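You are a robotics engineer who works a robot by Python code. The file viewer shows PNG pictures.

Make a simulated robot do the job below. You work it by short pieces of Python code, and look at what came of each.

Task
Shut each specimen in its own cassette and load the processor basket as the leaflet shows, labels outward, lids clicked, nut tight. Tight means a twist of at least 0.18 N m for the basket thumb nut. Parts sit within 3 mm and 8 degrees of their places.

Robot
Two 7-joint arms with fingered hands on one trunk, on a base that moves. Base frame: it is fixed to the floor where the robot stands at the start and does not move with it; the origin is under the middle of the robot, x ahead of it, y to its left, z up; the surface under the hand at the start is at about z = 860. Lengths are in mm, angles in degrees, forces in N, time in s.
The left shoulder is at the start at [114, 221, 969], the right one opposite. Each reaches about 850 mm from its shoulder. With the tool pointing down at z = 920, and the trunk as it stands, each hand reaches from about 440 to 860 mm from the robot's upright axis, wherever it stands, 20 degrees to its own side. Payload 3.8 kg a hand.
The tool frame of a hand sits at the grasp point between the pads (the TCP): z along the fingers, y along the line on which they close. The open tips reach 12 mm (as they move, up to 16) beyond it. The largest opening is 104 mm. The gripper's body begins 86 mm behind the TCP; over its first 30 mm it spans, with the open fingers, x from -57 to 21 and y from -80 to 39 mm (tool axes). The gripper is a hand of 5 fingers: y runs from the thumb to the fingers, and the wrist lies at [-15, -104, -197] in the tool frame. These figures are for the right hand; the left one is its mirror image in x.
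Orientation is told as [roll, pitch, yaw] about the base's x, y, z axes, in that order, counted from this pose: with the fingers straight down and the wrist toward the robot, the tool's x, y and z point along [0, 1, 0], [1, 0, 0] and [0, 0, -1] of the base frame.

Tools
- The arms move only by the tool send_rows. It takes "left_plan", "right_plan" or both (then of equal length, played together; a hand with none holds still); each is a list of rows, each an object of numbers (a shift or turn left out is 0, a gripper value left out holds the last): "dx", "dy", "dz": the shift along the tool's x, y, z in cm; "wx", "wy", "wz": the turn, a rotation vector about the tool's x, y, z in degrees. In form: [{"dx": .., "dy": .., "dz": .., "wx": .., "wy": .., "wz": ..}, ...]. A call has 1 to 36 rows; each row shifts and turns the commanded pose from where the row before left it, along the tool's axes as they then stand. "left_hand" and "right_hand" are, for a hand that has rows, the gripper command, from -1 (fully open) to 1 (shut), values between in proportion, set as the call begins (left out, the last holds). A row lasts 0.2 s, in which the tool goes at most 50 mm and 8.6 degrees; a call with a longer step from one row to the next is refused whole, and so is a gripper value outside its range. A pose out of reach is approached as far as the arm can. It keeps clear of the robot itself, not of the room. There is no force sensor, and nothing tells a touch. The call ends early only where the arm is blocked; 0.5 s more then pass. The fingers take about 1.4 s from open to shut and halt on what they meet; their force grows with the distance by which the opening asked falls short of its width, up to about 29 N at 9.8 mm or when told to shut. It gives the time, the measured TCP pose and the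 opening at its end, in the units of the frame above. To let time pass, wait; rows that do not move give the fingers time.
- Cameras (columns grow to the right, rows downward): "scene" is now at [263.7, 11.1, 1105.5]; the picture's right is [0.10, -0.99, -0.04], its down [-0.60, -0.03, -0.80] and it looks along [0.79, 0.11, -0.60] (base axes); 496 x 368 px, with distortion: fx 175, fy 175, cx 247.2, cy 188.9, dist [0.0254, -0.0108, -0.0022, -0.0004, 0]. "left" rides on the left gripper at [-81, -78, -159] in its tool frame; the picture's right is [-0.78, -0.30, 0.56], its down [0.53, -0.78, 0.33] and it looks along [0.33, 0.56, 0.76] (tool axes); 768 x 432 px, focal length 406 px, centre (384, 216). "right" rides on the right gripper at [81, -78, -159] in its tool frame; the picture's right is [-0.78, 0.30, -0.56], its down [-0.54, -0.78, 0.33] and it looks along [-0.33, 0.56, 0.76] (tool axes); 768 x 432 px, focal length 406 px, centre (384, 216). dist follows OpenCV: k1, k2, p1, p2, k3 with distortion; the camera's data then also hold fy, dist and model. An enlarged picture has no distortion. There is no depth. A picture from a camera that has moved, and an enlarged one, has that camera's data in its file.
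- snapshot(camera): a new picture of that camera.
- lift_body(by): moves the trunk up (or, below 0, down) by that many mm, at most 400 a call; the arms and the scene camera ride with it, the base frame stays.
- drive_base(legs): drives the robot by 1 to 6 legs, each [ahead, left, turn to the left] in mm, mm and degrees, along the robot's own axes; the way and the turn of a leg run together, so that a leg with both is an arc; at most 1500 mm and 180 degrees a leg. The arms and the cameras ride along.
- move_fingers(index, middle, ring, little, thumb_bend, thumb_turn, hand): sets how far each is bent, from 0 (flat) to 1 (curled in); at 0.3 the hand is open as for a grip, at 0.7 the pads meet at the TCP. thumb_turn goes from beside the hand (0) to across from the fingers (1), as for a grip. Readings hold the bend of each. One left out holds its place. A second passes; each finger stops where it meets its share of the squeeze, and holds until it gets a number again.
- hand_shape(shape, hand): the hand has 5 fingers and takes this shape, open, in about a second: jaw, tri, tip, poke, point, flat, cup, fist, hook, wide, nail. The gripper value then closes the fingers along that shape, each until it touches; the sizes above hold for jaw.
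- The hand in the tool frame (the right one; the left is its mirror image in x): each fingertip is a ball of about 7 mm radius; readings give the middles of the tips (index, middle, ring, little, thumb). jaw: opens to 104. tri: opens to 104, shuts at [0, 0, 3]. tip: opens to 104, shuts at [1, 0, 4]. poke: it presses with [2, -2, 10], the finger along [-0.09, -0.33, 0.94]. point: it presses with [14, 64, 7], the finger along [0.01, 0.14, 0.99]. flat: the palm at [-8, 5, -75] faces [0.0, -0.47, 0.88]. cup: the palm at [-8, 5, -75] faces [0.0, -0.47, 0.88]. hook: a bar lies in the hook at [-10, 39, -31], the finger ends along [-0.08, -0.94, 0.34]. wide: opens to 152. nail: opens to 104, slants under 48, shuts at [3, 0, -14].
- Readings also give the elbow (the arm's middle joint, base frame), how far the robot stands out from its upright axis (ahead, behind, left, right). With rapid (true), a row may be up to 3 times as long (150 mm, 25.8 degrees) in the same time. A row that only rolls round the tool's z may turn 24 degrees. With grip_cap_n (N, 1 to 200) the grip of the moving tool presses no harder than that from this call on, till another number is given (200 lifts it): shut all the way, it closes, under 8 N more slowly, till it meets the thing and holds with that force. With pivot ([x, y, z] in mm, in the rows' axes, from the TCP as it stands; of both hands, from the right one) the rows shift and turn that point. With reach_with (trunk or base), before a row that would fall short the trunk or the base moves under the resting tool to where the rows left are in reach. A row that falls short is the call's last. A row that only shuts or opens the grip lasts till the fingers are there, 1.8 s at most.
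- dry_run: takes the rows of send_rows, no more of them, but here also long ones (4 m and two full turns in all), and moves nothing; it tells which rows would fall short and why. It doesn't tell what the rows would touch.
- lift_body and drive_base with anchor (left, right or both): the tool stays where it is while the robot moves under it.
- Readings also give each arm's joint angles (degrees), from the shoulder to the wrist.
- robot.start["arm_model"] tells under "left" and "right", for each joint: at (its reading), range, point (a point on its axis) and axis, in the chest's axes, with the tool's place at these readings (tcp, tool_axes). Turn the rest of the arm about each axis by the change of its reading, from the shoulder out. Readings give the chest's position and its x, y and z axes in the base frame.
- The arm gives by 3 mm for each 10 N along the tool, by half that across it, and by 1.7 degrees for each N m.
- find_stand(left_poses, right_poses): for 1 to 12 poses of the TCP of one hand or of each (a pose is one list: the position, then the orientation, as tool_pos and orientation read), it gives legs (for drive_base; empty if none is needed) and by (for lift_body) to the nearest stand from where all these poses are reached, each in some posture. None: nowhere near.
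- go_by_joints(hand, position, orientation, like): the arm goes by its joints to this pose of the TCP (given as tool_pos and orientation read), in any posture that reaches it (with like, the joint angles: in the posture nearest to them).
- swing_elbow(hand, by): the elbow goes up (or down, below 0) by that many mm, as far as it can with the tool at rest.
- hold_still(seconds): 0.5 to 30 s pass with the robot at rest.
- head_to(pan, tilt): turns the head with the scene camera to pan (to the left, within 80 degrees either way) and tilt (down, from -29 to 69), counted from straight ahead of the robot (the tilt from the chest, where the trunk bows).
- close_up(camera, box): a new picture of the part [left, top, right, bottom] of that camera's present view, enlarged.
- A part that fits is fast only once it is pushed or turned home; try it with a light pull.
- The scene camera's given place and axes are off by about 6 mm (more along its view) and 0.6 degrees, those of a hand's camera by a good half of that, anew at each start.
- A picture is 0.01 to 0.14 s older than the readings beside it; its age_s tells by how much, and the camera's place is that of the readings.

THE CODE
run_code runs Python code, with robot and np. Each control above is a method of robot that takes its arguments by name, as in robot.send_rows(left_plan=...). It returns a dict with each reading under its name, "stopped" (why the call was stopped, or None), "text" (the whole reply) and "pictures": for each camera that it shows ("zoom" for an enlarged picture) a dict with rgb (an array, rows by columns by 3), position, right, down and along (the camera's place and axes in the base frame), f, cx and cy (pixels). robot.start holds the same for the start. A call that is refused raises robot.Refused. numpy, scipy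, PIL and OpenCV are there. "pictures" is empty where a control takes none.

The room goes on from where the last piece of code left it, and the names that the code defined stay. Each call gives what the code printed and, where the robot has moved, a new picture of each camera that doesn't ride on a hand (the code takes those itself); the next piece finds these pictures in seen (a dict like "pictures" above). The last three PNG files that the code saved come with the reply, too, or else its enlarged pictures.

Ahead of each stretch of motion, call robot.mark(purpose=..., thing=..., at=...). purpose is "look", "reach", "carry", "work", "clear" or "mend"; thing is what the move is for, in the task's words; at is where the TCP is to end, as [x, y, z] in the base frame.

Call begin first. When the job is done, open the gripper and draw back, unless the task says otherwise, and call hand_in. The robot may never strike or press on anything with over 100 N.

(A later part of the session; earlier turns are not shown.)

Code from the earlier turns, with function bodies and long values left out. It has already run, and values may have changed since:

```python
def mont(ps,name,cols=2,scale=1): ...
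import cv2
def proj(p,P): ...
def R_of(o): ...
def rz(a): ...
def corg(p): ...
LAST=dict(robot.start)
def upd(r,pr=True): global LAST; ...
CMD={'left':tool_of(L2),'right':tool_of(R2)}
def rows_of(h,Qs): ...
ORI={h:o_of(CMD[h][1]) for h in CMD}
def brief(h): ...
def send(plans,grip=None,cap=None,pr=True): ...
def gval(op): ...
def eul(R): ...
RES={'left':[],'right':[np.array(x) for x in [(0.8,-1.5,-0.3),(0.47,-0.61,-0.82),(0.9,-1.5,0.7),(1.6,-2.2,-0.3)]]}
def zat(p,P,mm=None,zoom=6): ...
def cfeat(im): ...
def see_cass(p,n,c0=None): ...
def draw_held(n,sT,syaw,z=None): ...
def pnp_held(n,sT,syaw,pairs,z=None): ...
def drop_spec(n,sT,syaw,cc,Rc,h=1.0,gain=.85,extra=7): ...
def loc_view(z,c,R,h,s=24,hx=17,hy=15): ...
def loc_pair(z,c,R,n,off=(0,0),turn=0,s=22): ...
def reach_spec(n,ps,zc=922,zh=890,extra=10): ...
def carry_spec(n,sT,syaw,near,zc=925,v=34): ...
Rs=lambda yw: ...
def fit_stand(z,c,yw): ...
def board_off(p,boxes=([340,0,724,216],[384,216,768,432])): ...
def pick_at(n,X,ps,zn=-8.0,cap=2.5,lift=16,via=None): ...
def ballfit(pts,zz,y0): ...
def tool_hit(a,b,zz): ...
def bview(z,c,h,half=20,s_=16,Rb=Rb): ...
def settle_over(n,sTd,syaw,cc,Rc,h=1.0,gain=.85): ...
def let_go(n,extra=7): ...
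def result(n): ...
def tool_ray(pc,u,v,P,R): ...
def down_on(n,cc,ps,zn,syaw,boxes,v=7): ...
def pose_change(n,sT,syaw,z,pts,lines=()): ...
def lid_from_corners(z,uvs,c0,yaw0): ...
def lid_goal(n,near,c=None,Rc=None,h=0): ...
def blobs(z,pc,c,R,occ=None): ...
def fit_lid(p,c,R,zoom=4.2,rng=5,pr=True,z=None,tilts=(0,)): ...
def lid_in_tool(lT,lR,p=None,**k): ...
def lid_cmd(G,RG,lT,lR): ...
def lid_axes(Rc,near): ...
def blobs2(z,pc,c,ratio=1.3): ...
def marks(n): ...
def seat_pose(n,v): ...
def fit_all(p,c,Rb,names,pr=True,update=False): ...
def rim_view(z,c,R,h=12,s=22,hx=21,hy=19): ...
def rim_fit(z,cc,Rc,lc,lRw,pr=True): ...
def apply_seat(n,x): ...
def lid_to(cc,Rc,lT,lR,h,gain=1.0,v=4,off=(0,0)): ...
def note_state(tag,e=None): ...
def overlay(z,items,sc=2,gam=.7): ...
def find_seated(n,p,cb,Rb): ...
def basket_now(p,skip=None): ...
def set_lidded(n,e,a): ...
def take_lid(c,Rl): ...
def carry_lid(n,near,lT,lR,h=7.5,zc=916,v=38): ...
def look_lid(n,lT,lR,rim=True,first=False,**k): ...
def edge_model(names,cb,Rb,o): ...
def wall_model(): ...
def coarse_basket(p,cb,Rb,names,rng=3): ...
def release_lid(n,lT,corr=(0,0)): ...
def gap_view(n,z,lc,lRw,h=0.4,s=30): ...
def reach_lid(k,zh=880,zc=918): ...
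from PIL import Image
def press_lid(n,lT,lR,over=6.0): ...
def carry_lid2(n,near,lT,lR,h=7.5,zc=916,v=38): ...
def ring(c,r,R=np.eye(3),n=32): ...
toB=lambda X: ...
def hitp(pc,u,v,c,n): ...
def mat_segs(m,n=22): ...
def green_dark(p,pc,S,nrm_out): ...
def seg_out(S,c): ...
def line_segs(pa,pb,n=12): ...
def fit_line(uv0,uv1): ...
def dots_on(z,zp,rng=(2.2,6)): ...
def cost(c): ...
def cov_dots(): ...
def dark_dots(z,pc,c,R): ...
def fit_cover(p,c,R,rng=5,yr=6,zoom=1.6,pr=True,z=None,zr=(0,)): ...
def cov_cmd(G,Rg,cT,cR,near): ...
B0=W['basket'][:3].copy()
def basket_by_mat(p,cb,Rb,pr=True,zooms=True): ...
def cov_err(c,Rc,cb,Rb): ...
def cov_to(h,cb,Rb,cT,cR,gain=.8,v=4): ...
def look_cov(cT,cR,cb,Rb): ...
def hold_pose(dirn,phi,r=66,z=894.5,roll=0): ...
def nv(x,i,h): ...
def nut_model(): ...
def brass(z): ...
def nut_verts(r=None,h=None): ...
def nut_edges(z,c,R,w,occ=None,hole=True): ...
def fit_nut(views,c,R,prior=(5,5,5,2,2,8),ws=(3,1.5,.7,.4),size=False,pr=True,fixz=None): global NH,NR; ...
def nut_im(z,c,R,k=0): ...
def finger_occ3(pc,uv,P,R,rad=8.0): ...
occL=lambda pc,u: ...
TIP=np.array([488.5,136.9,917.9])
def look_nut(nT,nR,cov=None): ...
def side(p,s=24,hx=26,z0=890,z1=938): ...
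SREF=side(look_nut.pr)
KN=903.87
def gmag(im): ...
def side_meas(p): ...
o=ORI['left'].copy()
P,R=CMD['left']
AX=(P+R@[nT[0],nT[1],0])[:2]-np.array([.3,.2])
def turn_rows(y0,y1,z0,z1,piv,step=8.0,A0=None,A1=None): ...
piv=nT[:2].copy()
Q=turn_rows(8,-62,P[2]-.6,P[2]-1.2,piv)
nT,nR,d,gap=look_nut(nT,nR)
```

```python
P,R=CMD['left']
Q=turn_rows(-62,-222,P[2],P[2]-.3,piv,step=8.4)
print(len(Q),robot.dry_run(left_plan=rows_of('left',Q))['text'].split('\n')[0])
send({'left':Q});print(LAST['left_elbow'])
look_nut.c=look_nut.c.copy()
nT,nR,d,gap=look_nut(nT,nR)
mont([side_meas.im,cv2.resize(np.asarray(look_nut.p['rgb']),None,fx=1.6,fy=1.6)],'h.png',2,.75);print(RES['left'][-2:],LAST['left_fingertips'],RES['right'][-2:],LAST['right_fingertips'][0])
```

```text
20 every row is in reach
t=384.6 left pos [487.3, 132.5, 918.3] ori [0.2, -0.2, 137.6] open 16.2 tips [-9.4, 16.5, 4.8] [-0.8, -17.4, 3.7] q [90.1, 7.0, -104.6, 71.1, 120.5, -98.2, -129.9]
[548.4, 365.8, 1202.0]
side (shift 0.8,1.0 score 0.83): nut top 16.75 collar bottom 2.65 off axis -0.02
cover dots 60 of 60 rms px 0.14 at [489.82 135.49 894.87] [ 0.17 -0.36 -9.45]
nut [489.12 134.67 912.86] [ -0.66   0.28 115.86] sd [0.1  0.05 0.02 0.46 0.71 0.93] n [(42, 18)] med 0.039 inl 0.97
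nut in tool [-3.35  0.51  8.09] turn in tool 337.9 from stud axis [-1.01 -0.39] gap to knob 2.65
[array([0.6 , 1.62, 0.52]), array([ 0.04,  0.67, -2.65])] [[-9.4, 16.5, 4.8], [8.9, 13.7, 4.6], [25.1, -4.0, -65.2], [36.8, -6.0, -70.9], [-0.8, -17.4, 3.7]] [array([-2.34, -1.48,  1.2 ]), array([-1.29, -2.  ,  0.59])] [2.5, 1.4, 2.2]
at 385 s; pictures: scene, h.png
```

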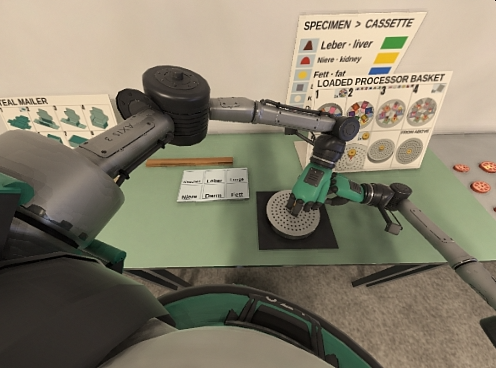

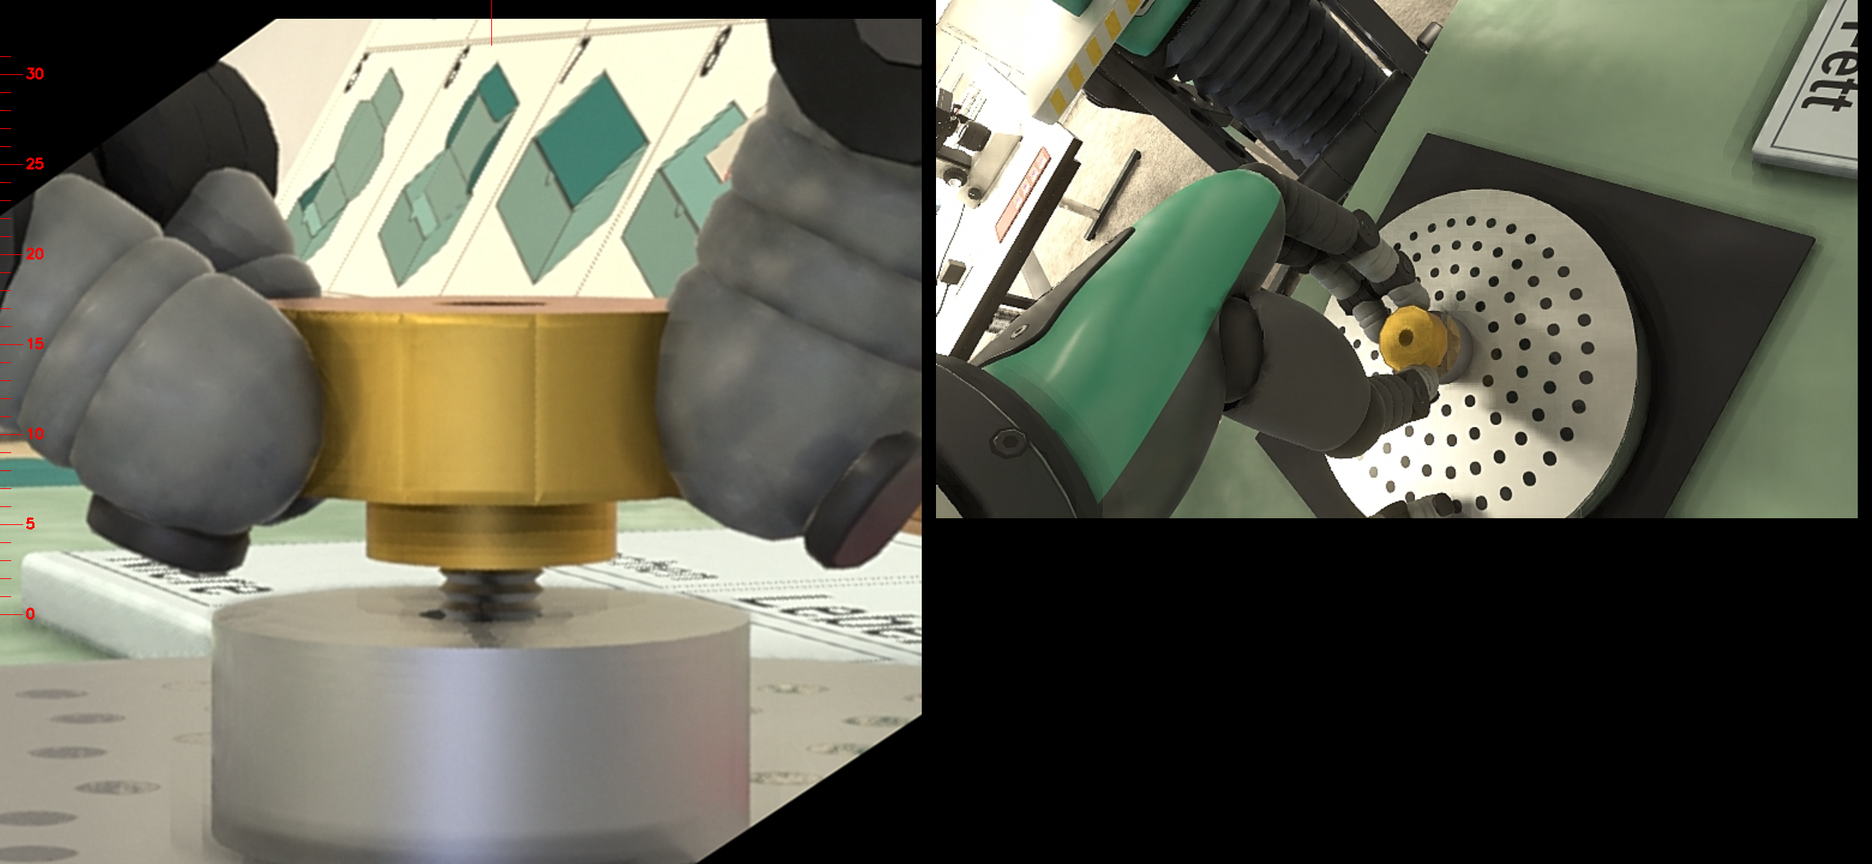

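```python
AX=np.array([489.2,134.8])
def roll_rows(y0,y1,z,step):
    Q=turn_rows(y0,y1,z,z,(0,0),step=step);return Q
def rows_pure(h,Q,g=None,cap=None):
    rows=rows_of(h,Q)
    for r_ in rows:
        if max(abs(r_[k]) for k in ('dx','dy','dz','wx','wy'))<1e-6:
            for k in ('dx','dy','dz','wx','wy'): r_[k]=0.0
    kw={h+'_plan':rows}
    if g is not None: kw[h+'_hand']=float(g)
    if cap is not None: kw['grip_cap_n']=cap
    r=robot.send_rows(**kw);upd(r,False);e=Q[-1];CMD[h]=(e[:3].copy(),R_of(e[3:]));ORI[h]=e[3:].copy();brief(h)
    first=r['text'].split('clock:')[0].strip()
    if first: print('NOTE',first)
    if r.get('stopped'): print(r['text']);raise RuntimeError('stopped')
    return r
def wind_back(z,y1=15,step=16):
    P,R=CMD['left'];y0=ORI['left'][2]
    Q=[np.r_[P,ORI['left']],np.r_[AX,z,0,0,y0]]+roll_rows(y0,y1,z,step)
    t=robot.dry_run(left_plan=rows_of('left',Q))['text'].split('\n')[0];print(len(Q),t);assert 'every row is in reach' in t
    robot.mark(purpose='reach',thing='basket thumb nut',at=[round(float(x)) for x in Q[-1][:3]])
    rows_pure('left',Q,gval(39),cap=200)
RNw=look_nut.RN.copy()
wind_back(922.0)
P,R=CMD['left'];nT,nR,d,gap=look_nut(np.array([0,0,8.8]),R.T@RNw)
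mont([side_meas.im,cv2.resize(look_nut.im,None,fx=.9,fy=.9)],'g.png',2,.7);print(RES['left'][-2:],LAST['left_fingertips'],LAST['right_fingertips'][0])
```

```text
18 every row is in reach
t=389.8 left pos [489.3, 134.6, 919.5] ori [-0.1, 0.1, 15.0] open 39.7 tips [-9.3, 26.9, 4.0] [-0.1, -27.7, 2.8] q [86.7, 11.8, -102.9, 108.1, 56.5, -108.3, 141.8]
side (shift 0.3,1.2 score 0.83): nut top 16.75 collar bottom 2.57 off axis 0.02
cover dots 59 of 59 rms px 0.17 at [488.75 134.88 895.81] [ 0.06  0.06 -9.7 ]
nut [489.52 135.08 913.8 ] [ -0.19  -0.59 115.85] sd [0.05 0.05 0.02 0.41 0.42 0.57] n [(106, 21)] med 0.039 inl 0.8
nut in tool [0.19 0.38 8.2 ] turn in tool 100.8 from stud axis [0.37 0.64] gap to knob 2.57
[array([ 0.56,  1.02, -2.38]), array([ 0.1, -0.2, -2.5])] [[-9.3, 26.9, 4.0], [9.4, 26.7, 4.3], [25.2, -8.0, -56.0], [35.3, -8.0, -61.6], [-0.1, -27.7, 2.8]] [2.5, 1.4, 2.2]
at 390 s; pictures: scene, g.png
```

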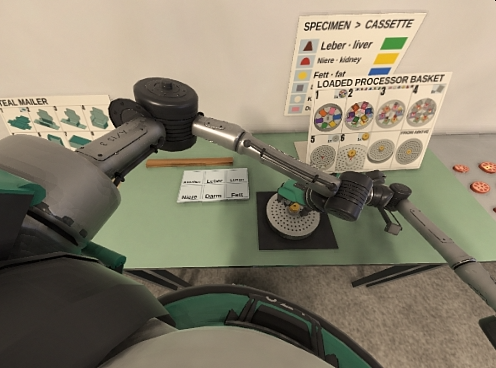

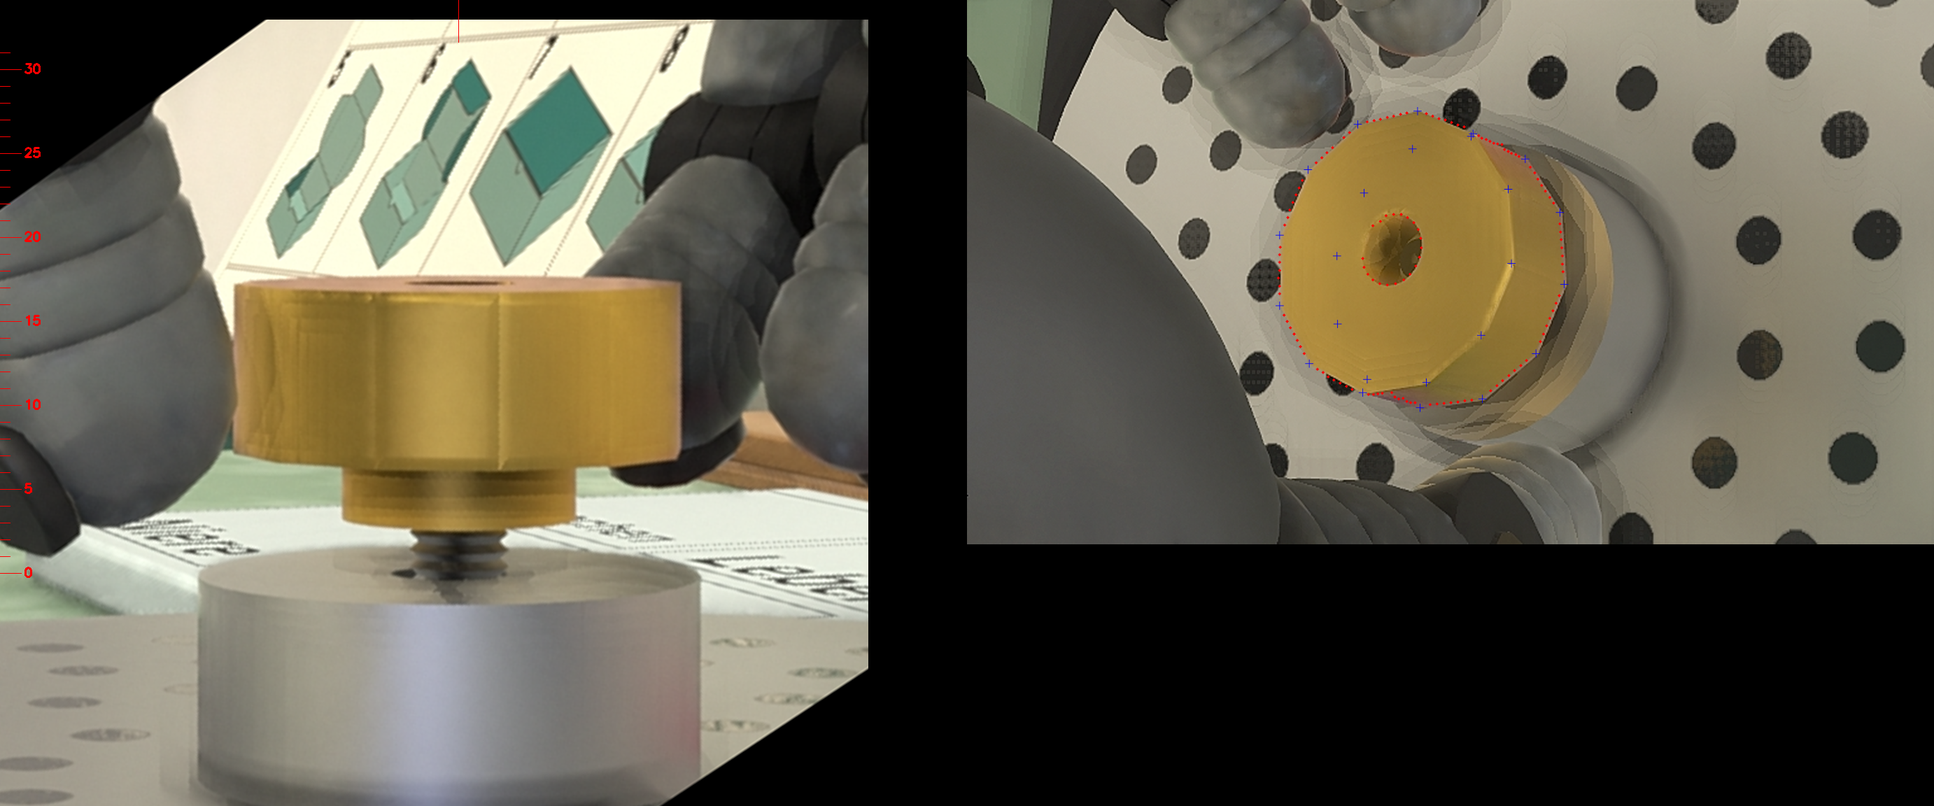

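```python
def stroke(y1=-222,step=12,cap=12):
    P,R=CMD['left'];y0=ORI['left'][2];q=np.r_[P,ORI['left']]
    Q=[q]+roll_rows(y0,y1,P[2],step)
    t=robot.dry_run(left_plan=rows_of('left',Q))['text'].split('\n')[0];print(len(Q),t);assert 'every row is in reach' in t
    robot.mark(purpose='work',thing='basket thumb nut',at=[round(float(x)) for x in Q[-1][:3]])
    rows_pure('left',Q[:1],1,cap=cap);rows_pure('left',Q[1:])
stroke()
nT,nR,d,gap=look_nut(nT,nR);RNw=look_nut.RN.copy()
mont([side_meas.im,cv2.resize(look_nut.im,None,fx=.9,fy=.9)],'a.png',2,.7);print(RES['left'][-2:],LAST['left_fingertips'],LAST['right_fingertips'][0],LAST['right_bend'])
```

```text
22 every row is in reach
t=391.3 left pos [489.4, 134.7, 919.4] ori [0.0, 0.1, 14.8] open 19.1 tips [-8.3, 15.5, 3.7] [-0.6, -19.5, 3.0] q [86.7, 11.8, -103.0, 108.1, 56.5, -108.2, 141.6]
t=396.0 left pos [490.9, 135.4, 919.8] ori [0.3, 0.1, 138.1] open 17.6 tips [-8.3, 15.5, 3.7] [-0.3, -18.3, 2.9] q [91.1, 7.4, -106.0, 71.3, 121.7, -97.3, -130.4]
side (shift 1.6,1.1 score 0.83): nut top 16.13 collar bottom 2.11 off axis 0.02
cover dots 61 of 61 rms px 0.15 at [489.1  135.73 895.86] [  0.33  -0.24 -10.19]
nut [488.75 134.64 913.23] [   1.19   -0.68 -122.38] sd [0.08 0.09 0.02 0.65 0.55 0.98] n [(48, 24)] med 0.041 inl 0.93
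nut in tool [0.42 0.23 8.77] turn in tool 99.6 from stud axis [-0.68 -0.6 ] gap to knob 2.11
[array([ 2.61,  2.75, -2.15]), array([ 1.7,  0.6, -2.2])] [[-8.3, 15.5, 3.7], [9.3, 16.6, 4.2], [24.9, -4.5, -65.0], [37.1, -5.5, -69.6], [-0.3, -18.3, 2.9]] [2.5, 1.4, 2.2] [0.71, 0.93, 0.95, 0.96, 1.0, 1.0]
at 396 s; pictures: scene, a.png
```

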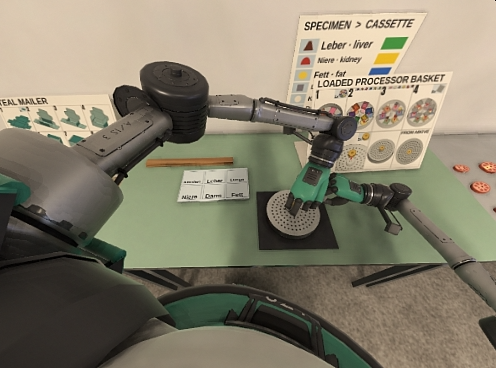

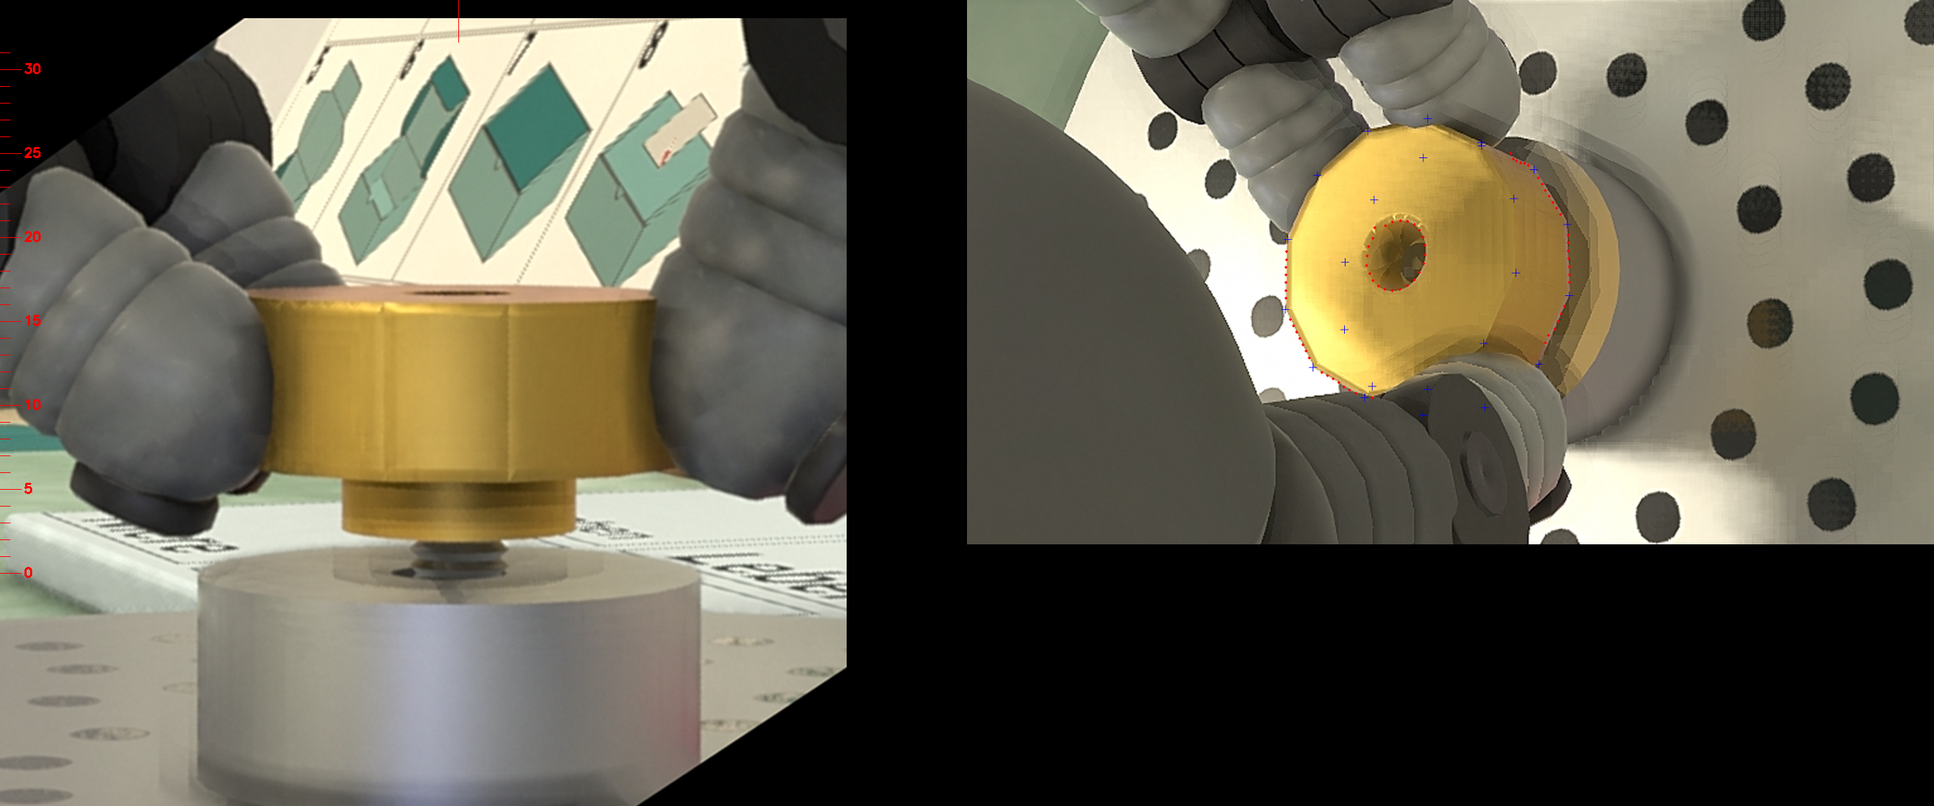

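```python
def cycle(z):
    global nT,nR,RNw
    wind_back(z)
    P,R=CMD['left'];nT,nR,d,gap=look_nut(np.array([0,0,8.5]),R.T@RNw)
    assert np.linalg.norm(nT[:2])<2.2 and 7<nT[2]<10.5,nT
    stroke()
    nT,nR,d,gap=look_nut(nT,nR);RNw=look_nut.RN.copy();print(RES['left'][-2:],LAST['right_fingertips'][0]);return gap
AX=np.array([489.2,135.0])
gap=cycle(921.5)
mont([side_meas.im,cv2.resize(look_nut.im,None,fx=.9,fy=.9)],'h.png',2,.7)
```

```text
18 every row is in reach
t=401.2 left pos [491.3, 134.3, 921.1] ori [-0.2, -0.1, 15.1] open 37.6 tips [-9.5, 25.6, 4.1] [0.0, -27.6, 3.0] q [87.2, 11.6, -103.5, 107.9, 56.9, -107.8, 142.2]
side (shift 1.6,1.1 score 0.82): nut top 16.05 collar bottom 2.05 off axis 0.00
cover dots 59 of 59 rms px 0.15 at [489.   135.29 894.33] [  0.09   0.28 -10.06]
nut [489.84 135.43 911.6 ] [  -0.52   -0.08 -122.64] sd [0.05 0.05 0.02 0.41 0.43 0.59] n [(107, 20)] med 0.044 inl 0.81
nut in tool [0.25 0.73 9.9 ] turn in tool -137.6 from stud axis [0.41 0.6 ] gap to knob 2.05
22 every row is in reach
t=402.9 left pos [491.3, 135.2, 919.7] ori [-0.1, 0.0, 14.7] open 18.8 tips [-8.7, 15.6, 3.5] [-0.3, -16.5, 2.7] q [87.2, 11.6, -103.6, 107.9, 56.9, -107.6, 141.9]
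t=407.6 left pos [492.1, 135.5, 919.3] ori [0.6, -0.3, 138.3] open 18.8 tips [-8.7, 14.9, 3.5] [-0.3, -16.5, 2.7] q [90.0, 7.5, -105.0, 70.9, 120.8, -97.9, -130.2]
side (shift 1.3,1.4 score 0.77): nut top 15.42 collar bottom 1.34 off axis 0.02
cover dots 59 of 59 rms px 0.16 at [489.28 136.2  895.76] [  0.27  -0.56 -10.29]
nut [488.84 135.07 912.42] [-2.32 -1.    4.4 ] sd [0.08 0.07 0.02 0.55 0.57 0.98] n [(44, 23)] med 0.031 inl 0.93
nut in tool [0.19 0.31 9.08] turn in tool 226.4 from stud axis [-0.69 -0.68] gap to knob 1.34
[array([ 3.28,  0.76, -0.77]), array([ 2.9,  0.5, -2.2])] [2.5, 1.4, 2.2]
at 408 s; pictures: scene, h.png
```

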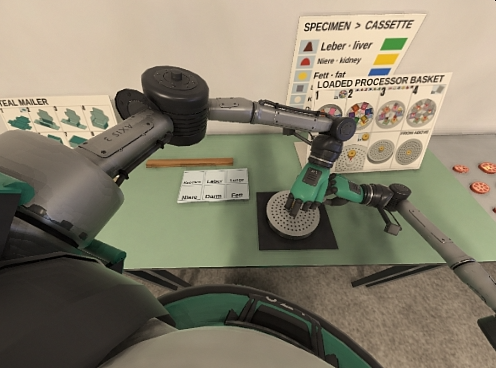

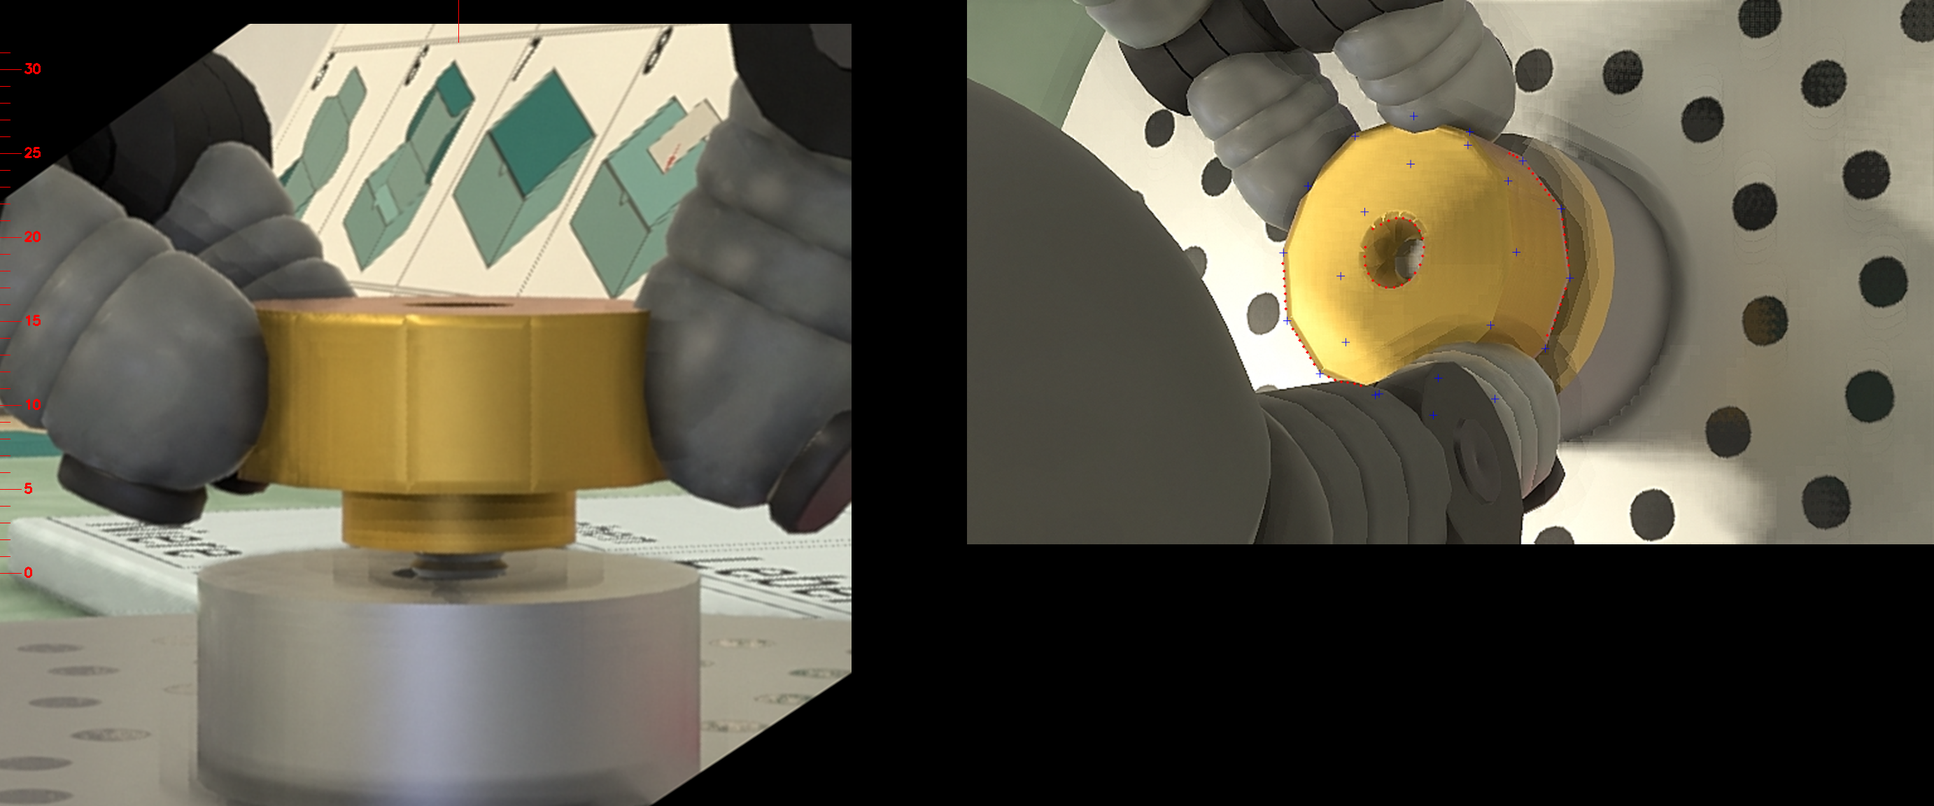

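```python
AX=np.array([489.0,135.1])
gap=cycle(920.4)
mont([side_meas.im,cv2.resize(look_nut.im,None,fx=.9,fy=.9)],'g.png',2,.7)
```

```text
18 every row is in reach
t=412.5 left pos [490.5, 135.3, 920.6] ori [-0.4, -0.2, 15.1] open 40.3 tips [-9.3, 26.3, 3.5] [0.2, -28.1, 2.3] q [86.2, 12.1, -102.8, 108.2, 55.7, -108.4, 141.8]
side (shift 1.8,1.4 score 0.75): nut top 15.38 collar bottom 1.34 off axis -0.02
cover dots 58 of 58 rms px 0.15 at [488.74 134.9  894.4 ] [ 0.29  0.33 -9.94]
nut [489.62 134.98 911.01] [0.19 0.39 4.27] sd [0.05 0.04 0.02 0.38 0.43 0.64] n [(108, 21)] med 0.045 inl 0.8
nut in tool [-0.28  0.57  9.39] turn in tool -10.7 from stud axis [0.43 0.57] gap to knob 1.34
22 every row is in reach
t=414.0 left pos [489.8, 135.3, 918.7] ori [-0.2, 0.0, 15.3] open 21.8 tips [-8.3, 16.9, 4.3] [0.2, -17.7, 3.2] q [86.0, 11.9, -102.7, 107.9, 55.9, -108.6, 141.8]
t=418.7 left pos [488.6, 136.1, 919.1] ori [0.5, -0.3, 138.2] open 18.8 tips [-9.2, 15.4, 2.8] [-1.1, -19.8, 3.1] q [90.3, 7.3, -105.7, 71.2, 121.2, -97.3, -130.3]
side (shift 1.7,1.5 score 0.73): nut top 14.71 collar bottom 0.50 off axis 0.02
cover dots 59 of 59 rms px 0.14 at [491.2  135.99 895.23] [  0.27  -0.5  -10.1 ]
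nut [490.37 135.24 911.18] [ -0.64  -0.31 131.86] sd [0.09 0.06 0.02 0.58 0.67 0.69] n [(50, 21)] med 0.033 inl 0.89
nut in tool [-1.02 -0.93  9.22] turn in tool 353.9 from stud axis [-1.1  -0.29] gap to knob 0.5
[array([ 0.13,  1.08, -0.62]), array([-0.4,  1. , -1.3])] [2.5, 1.4, 2.2]
at 419 s; pictures: scene, g.png
```

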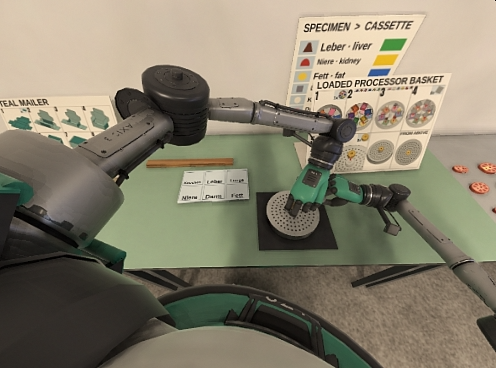

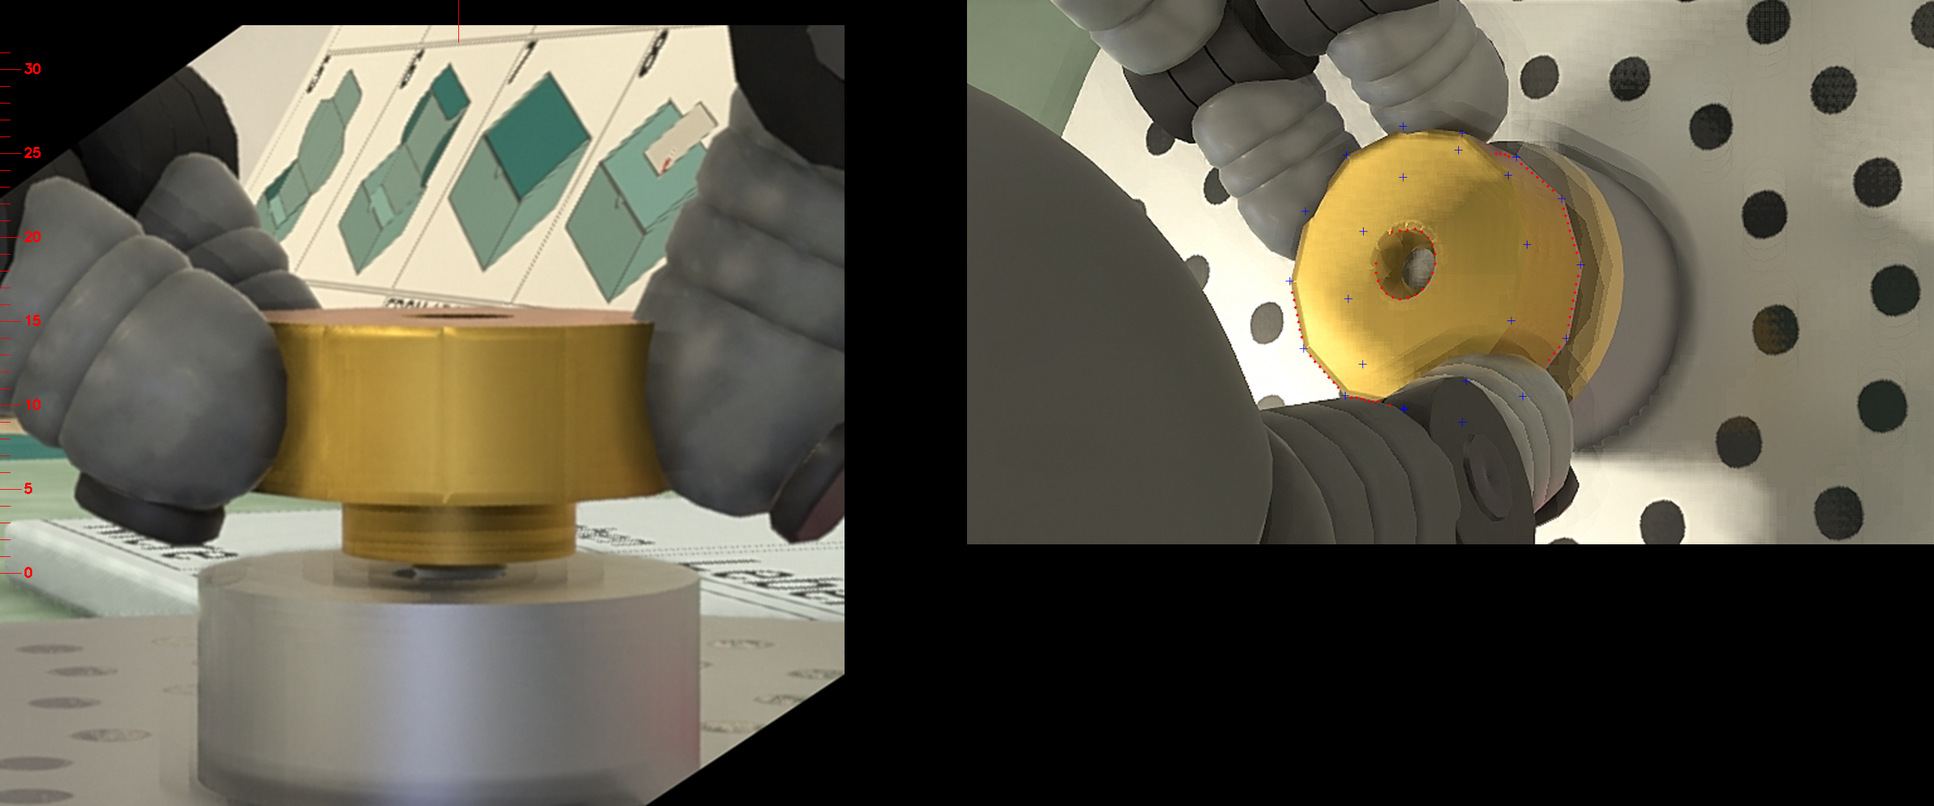

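```python
def wind_back(z,y1=15,step=16,press=0.0):
    P,R=CMD['left'];y0=ORI['left'][2]
    Q=[np.r_[P,ORI['left']],np.r_[AX,z,0,0,y0]]+roll_rows(y0,y1,z,step)
    rows=rows_of('left',Q)
    for r_ in rows:
        if max(abs(r_[k]) for k in ('dx','dy','dz','wx','wy'))<1e-6:
            for k in ('dx','dy','dz','wx','wy'): r_[k]=0.0
    kw=dict(left_plan=rows)
    if press:
        PR,RR=CMD['right'];QR=[np.r_[PR-[0,0,d_],ORI['right']] for d_ in np.interp(np.arange(len(Q)),[0,len(Q)-5,len(Q)-2],[0,0,press])];kw['right_plan']=rows_of('right',QR)
    t=robot.dry_run(**kw)['text'].split('\n')[0];print(len(Q),t);assert 'every row is in reach' in t
    robot.mark(purpose='reach',thing='basket thumb nut',at=[round(float(x)) for x in Q[-1][:3]])
    r=robot.send_rows(**kw,left_hand=float(gval(39)),grip_cap_n=200);upd(r,False)
    e=Q[-1];CMD['left']=(e[:3].copy(),R_of(e[3:]));ORI['left']=e[3:].copy();brief('left')
    if press: CMD['right']=(QR[-1][:3].copy(),RR);brief('right')
    first=r['text'].split('clock:')[0].strip()
    if first: print('NOTE',first)
    if r.get('stopped'): print(r['text']);raise RuntimeError('stopped')
AX=np.array([489.6,135.2])
wind_back(919.6,press=3.5)
P,R=CMD['left'];nT,nR,d,gap=look_nut(np.array([0,0,8.8]),R.T@RNw);print(RES['right'][-2:],LAST['right_bend'])
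cb,Rb=basket_by_mat(look_nut.p,B0,rz(-10.2));print('cover yaw vs mat frame',eul(Rb.T@look_nut.Rc)[2],'cover pos',Rb.T@(look_nut.c-cb))
mont([side_meas.im,cv2.resize(np.asarray(look_nut.pr['rgb']),None,fx=1.8,fy=1.8)],'a.png',2,.7)
```

```text
18 every row is in reach
t=424.1 left pos [489.7, 135.1, 917.9] ori [-0.1, -0.1, 15.5] open 39.0 tips [-8.5, 26.7, 3.7] [-0.2, -27.9, 3.3] q [87.0, 11.6, -103.6, 107.8, 57.0, -107.7, 142.5]
t=424.1 right pos [518.4, 75.8, 897.1] ori [-0.2, -52.9, 70.2] open 0.1 tips [1.5, 2.3, 2.9] [5.6, -2.8, -41.2] q [39.6, 32.6, -50.5, 66.2, 141.9, -77.6, -104.4]
side (shift 1.9,0.0 score 0.65): nut top 14.75 collar bottom 0.46 off axis 0.06
cover dots 59 of 59 rms px 0.16 at [490.03 134.62 895.13] [  0.15   0.08 -10.33]
nut [490.88 134.74 911.11] [  0.01   0.38 131.04] sd [0.04 0.04 0.02 0.39 0.42 0.65] n [(103, 23)] med 0.039 inl 0.86
nut in tool [-0.78  1.12  8.49] turn in tool 116.0 from stud axis [0.46 0.58] gap to knob 0.46
[array([-1.54, -1.41,  0.67]), array([ 0.51, -0.8 ,  0.39])] [0.71, 0.93, 0.95, 0.96, 1.0, 1.0]
basket by mat [489.72 133.77 868.48] [  0.8    0.28 -10.53] sd [0.2  0.05 0.23 0.13 0.06 0.06] sides [37, 0, 32, 25] med 0.049
cover yaw vs mat frame 0.20522228600789447 cover pos [ 0.02  1.26 26.64]
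at 424 s; pictures: scene, a.png
```

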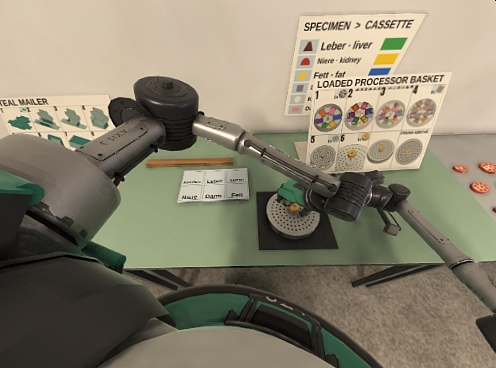

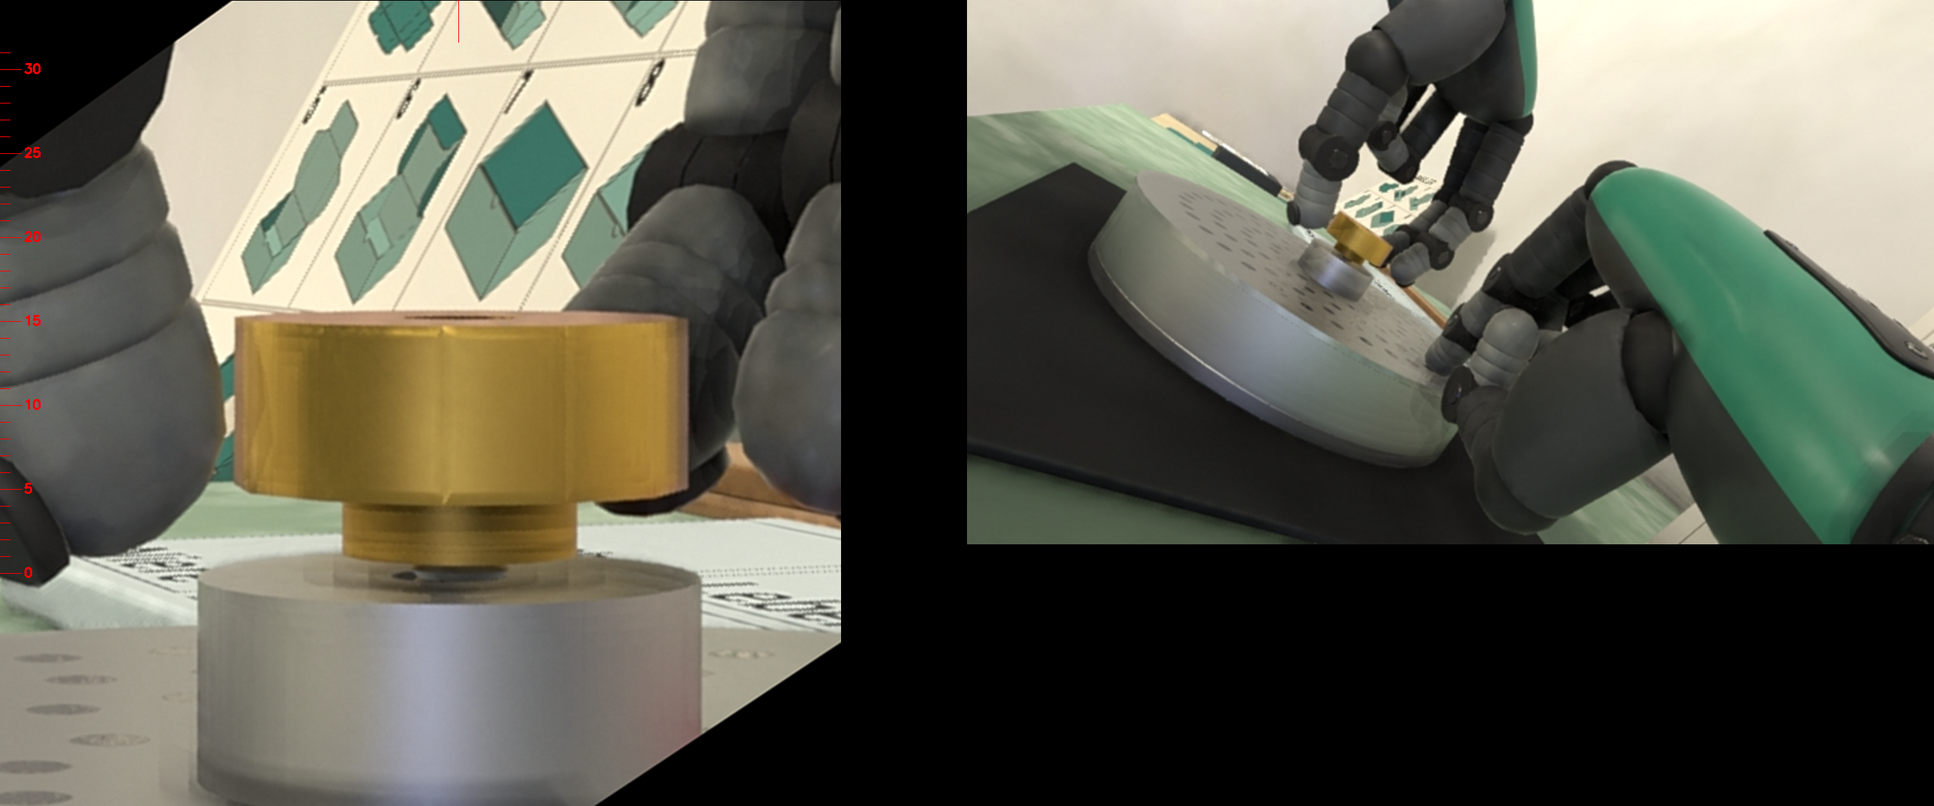

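```python
stroke()
nT,nR,d,gap=look_nut(nT,nR);RNw=look_nut.RN.copy();print(RES['left'][-2:],LAST['left_fingertips'],LAST['right_fingertips'][0])
cb,Rb=basket_by_mat(look_nut.p,B0,rz(-10.2));print('cover yaw vs mat frame',eul(Rb.T@look_nut.Rc)[2],'cover pos',Rb.T@(look_nut.c-cb))
mont([side_meas.im,cv2.resize(look_nut.im,None,fx=.9,fy=.9)],'h.png',2,.7)
```

```text
22 every row is in reach
t=425.5 left pos [490.0, 135.5, 917.5] ori [-0.1, 0.0, 15.4] open 19.9 tips [-8.7, 16.1, 3.8] [0.1, -18.3, 2.4] q [87.0, 11.7, -103.7, 107.8, 56.9, -107.6, 142.4]
t=430.1 left pos [490.3, 134.8, 917.4] ori [0.6, -0.3, 138.4] open 18.1 tips [-8.7, 16.1, 3.8] [0.1, -18.3, 2.4] q [90.0, 7.4, -105.1, 71.0, 120.9, -97.7, -130.2]
side (shift 1.7,-0.5 score 0.65): nut top 14.05 collar bottom -0.12 off axis 0.06
cover dots 57 of 57 rms px 0.14 at [491.61 136.8  895.47] [  0.37  -0.72 -10.45]
nut [490.78 135.9  910.75] [   1.08   -0.12 -100.09] sd [0.1  0.06 0.02 0.52 0.68 1.1 ] n [(45, 22)] med 0.05 inl 0.88
nut in tool [-1.31 -0.41  8.85] turn in tool 121.9 from stud axis [-1.04 -0.43] gap to knob -0.12
[array([-0.26,  0.18, -0.16]), array([ 0.7, -0.4, -2.2])] [[-8.7, 16.1, 3.8], [9.5, 13.0, 3.1], [24.9, -3.9, -64.8], [37.3, -4.4, -70.0], [0.1, -18.3, 2.4]] [1.4, 0.4, 3.2]
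basket by mat [490.35 135.25 870.13] [  0.61  -0.77 -10.69] sd [0.03 0.08 0.11 0.04 0.07 0.02] sides [179, 54, 55, 50] med 0.06
cover yaw vs mat frame 0.2467106175603542 cover pos [ 1.29  2.03 25.31]
at 430 s; pictures: scene, h.png
```

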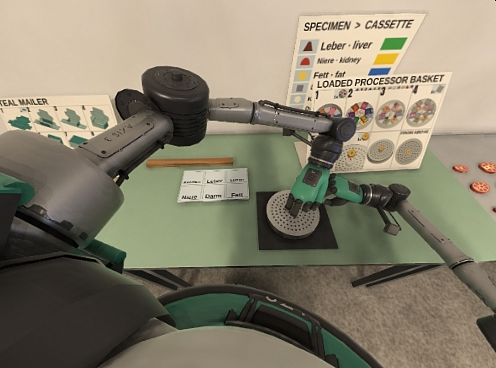

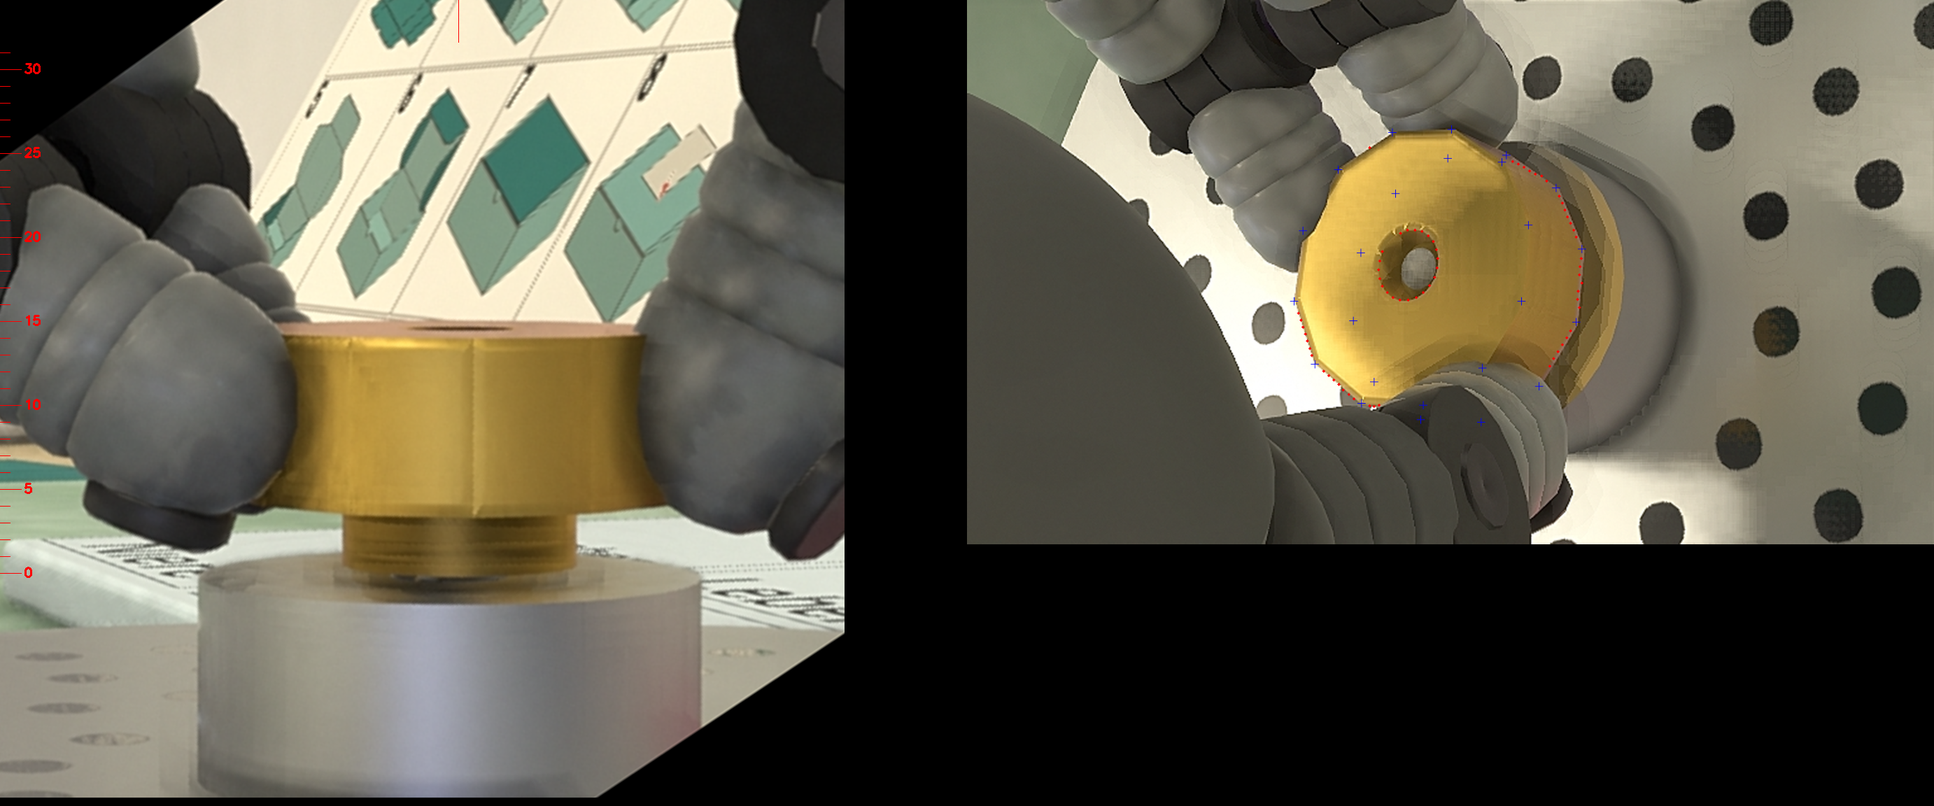

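```python
AX=np.array([490.5,135.5])
wind_back(919.4)
P,R=CMD['left'];nT,nR,d,gap=look_nut(np.array([0,0,8.8]),R.T@RNw)
assert np.linalg.norm(nT[:2])<2.2 and 7<nT[2]<10.8,nT
stroke(y1=-140,cap=20)
def status():
    global nT,nR,RNw
    nT,nR,d,gap=look_nut(nT,nR);RNw=look_nut.RN.copy()
    cb,Rb=basket_by_mat(look_nut.p,B0+[1,-1,0],rz(-10.4),pr=False)
    print('>> hand cmd',round(ORI['left'][2],1),'nut vs cover',round(eul(look_nut.Rc.T@look_nut.RN)[2],1),'cover vs mat',round(eul(Rb.T@look_nut.Rc)[2],2),'mat yaw in cmd frame',round(eul(Rb)[2],2),'read yaw',LAST['left_orientation'][2])
    print(LAST['left_fingertips'][:2],LAST['left_fingertips'][4],LAST['left_opening'],LAST['right_fingertips'][0])
status()
mont([side_meas.im,cv2.resize(look_nut.im,None,fx=.9,fy=.9)],'g.png',2,.7)
```

```text
18 every row is in reach
t=435.4 left pos [491.3, 136.0, 917.7] ori [-0.2, 0.0, 15.3] open 38.5 tips [-9.3, 26.3, 3.5] [0.7, -28.1, 2.8] q [86.1, 12.2, -102.5, 108.1, 55.8, -108.6, 141.8]
side (shift 1.8,1.0 score 0.62): nut top 14.00 collar bottom -0.16 off axis 0.04
cover dots 58 of 59 rms px 0.15 at [489.18 134.34 895.37] [  0.2    0.16 -10.37]
nut [489.98 134.53 910.61] [  -0.56    0.14 -101.21] sd [0.04 0.04 0.02 0.39 0.41 0.61] n [(101, 24)] med 0.042 inl 0.84
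nut in tool [-0.81 -0.76  8.79] turn in tool -116.2 from stud axis [0.39 0.66] gap to knob -0.16
15 every row is in reach
t=436.9 left pos [491.2, 136.1, 917.3] ori [-0.1, 0.0, 15.2] open 15.1 tips [-9.0, 14.1, 5.1] [1.1, -19.0, 3.0] q [86.1, 12.2, -102.6, 108.1, 55.8, -108.6, 141.6]
t=440.2 left pos [491.4, 134.2, 917.0] ori [0.2, -0.4, -139.7] open 13.6 tips [-9.1, 16.0, 4.7] [-0.3, -18.1, 3.2] q [93.8, 34.3, -109.0, 100.3, 120.7, -47.4, -61.3]
side (shift 1.5,1.0 score 0.57): nut top 4.69 collar bottom -1.58 off axis -2.48
cover dots 61 of 61 rms px 0.14 at [489.36 138.68 895.4 ] [  0.59  -0.02 -10.34]
nut [488.43 130.11 901.33] [  4.5   -0.96 143.89] sd [0.15 0.18 0.02 0.87 0.92 1.93] n [(5, 24)] med 0.036 inl 0.9
nut in tool [ 2.79  5.05 18.07] turn in tool 283.9 from stud axis [-1.29 -8.02] gap to knob -1.58
>> hand cmd -140.0 nut vs cover 154.2 cover vs mat 0.17 mat yaw in cmd frame -10.5 read yaw -139.7
[[-9.1, 16.0, 4.7], [9.9, 13.5, 4.5]] [-0.3, -18.1, 3.2] 13.6 [1.9, 3.0, 4.0]
at 440 s; pictures: scene, g.png
```

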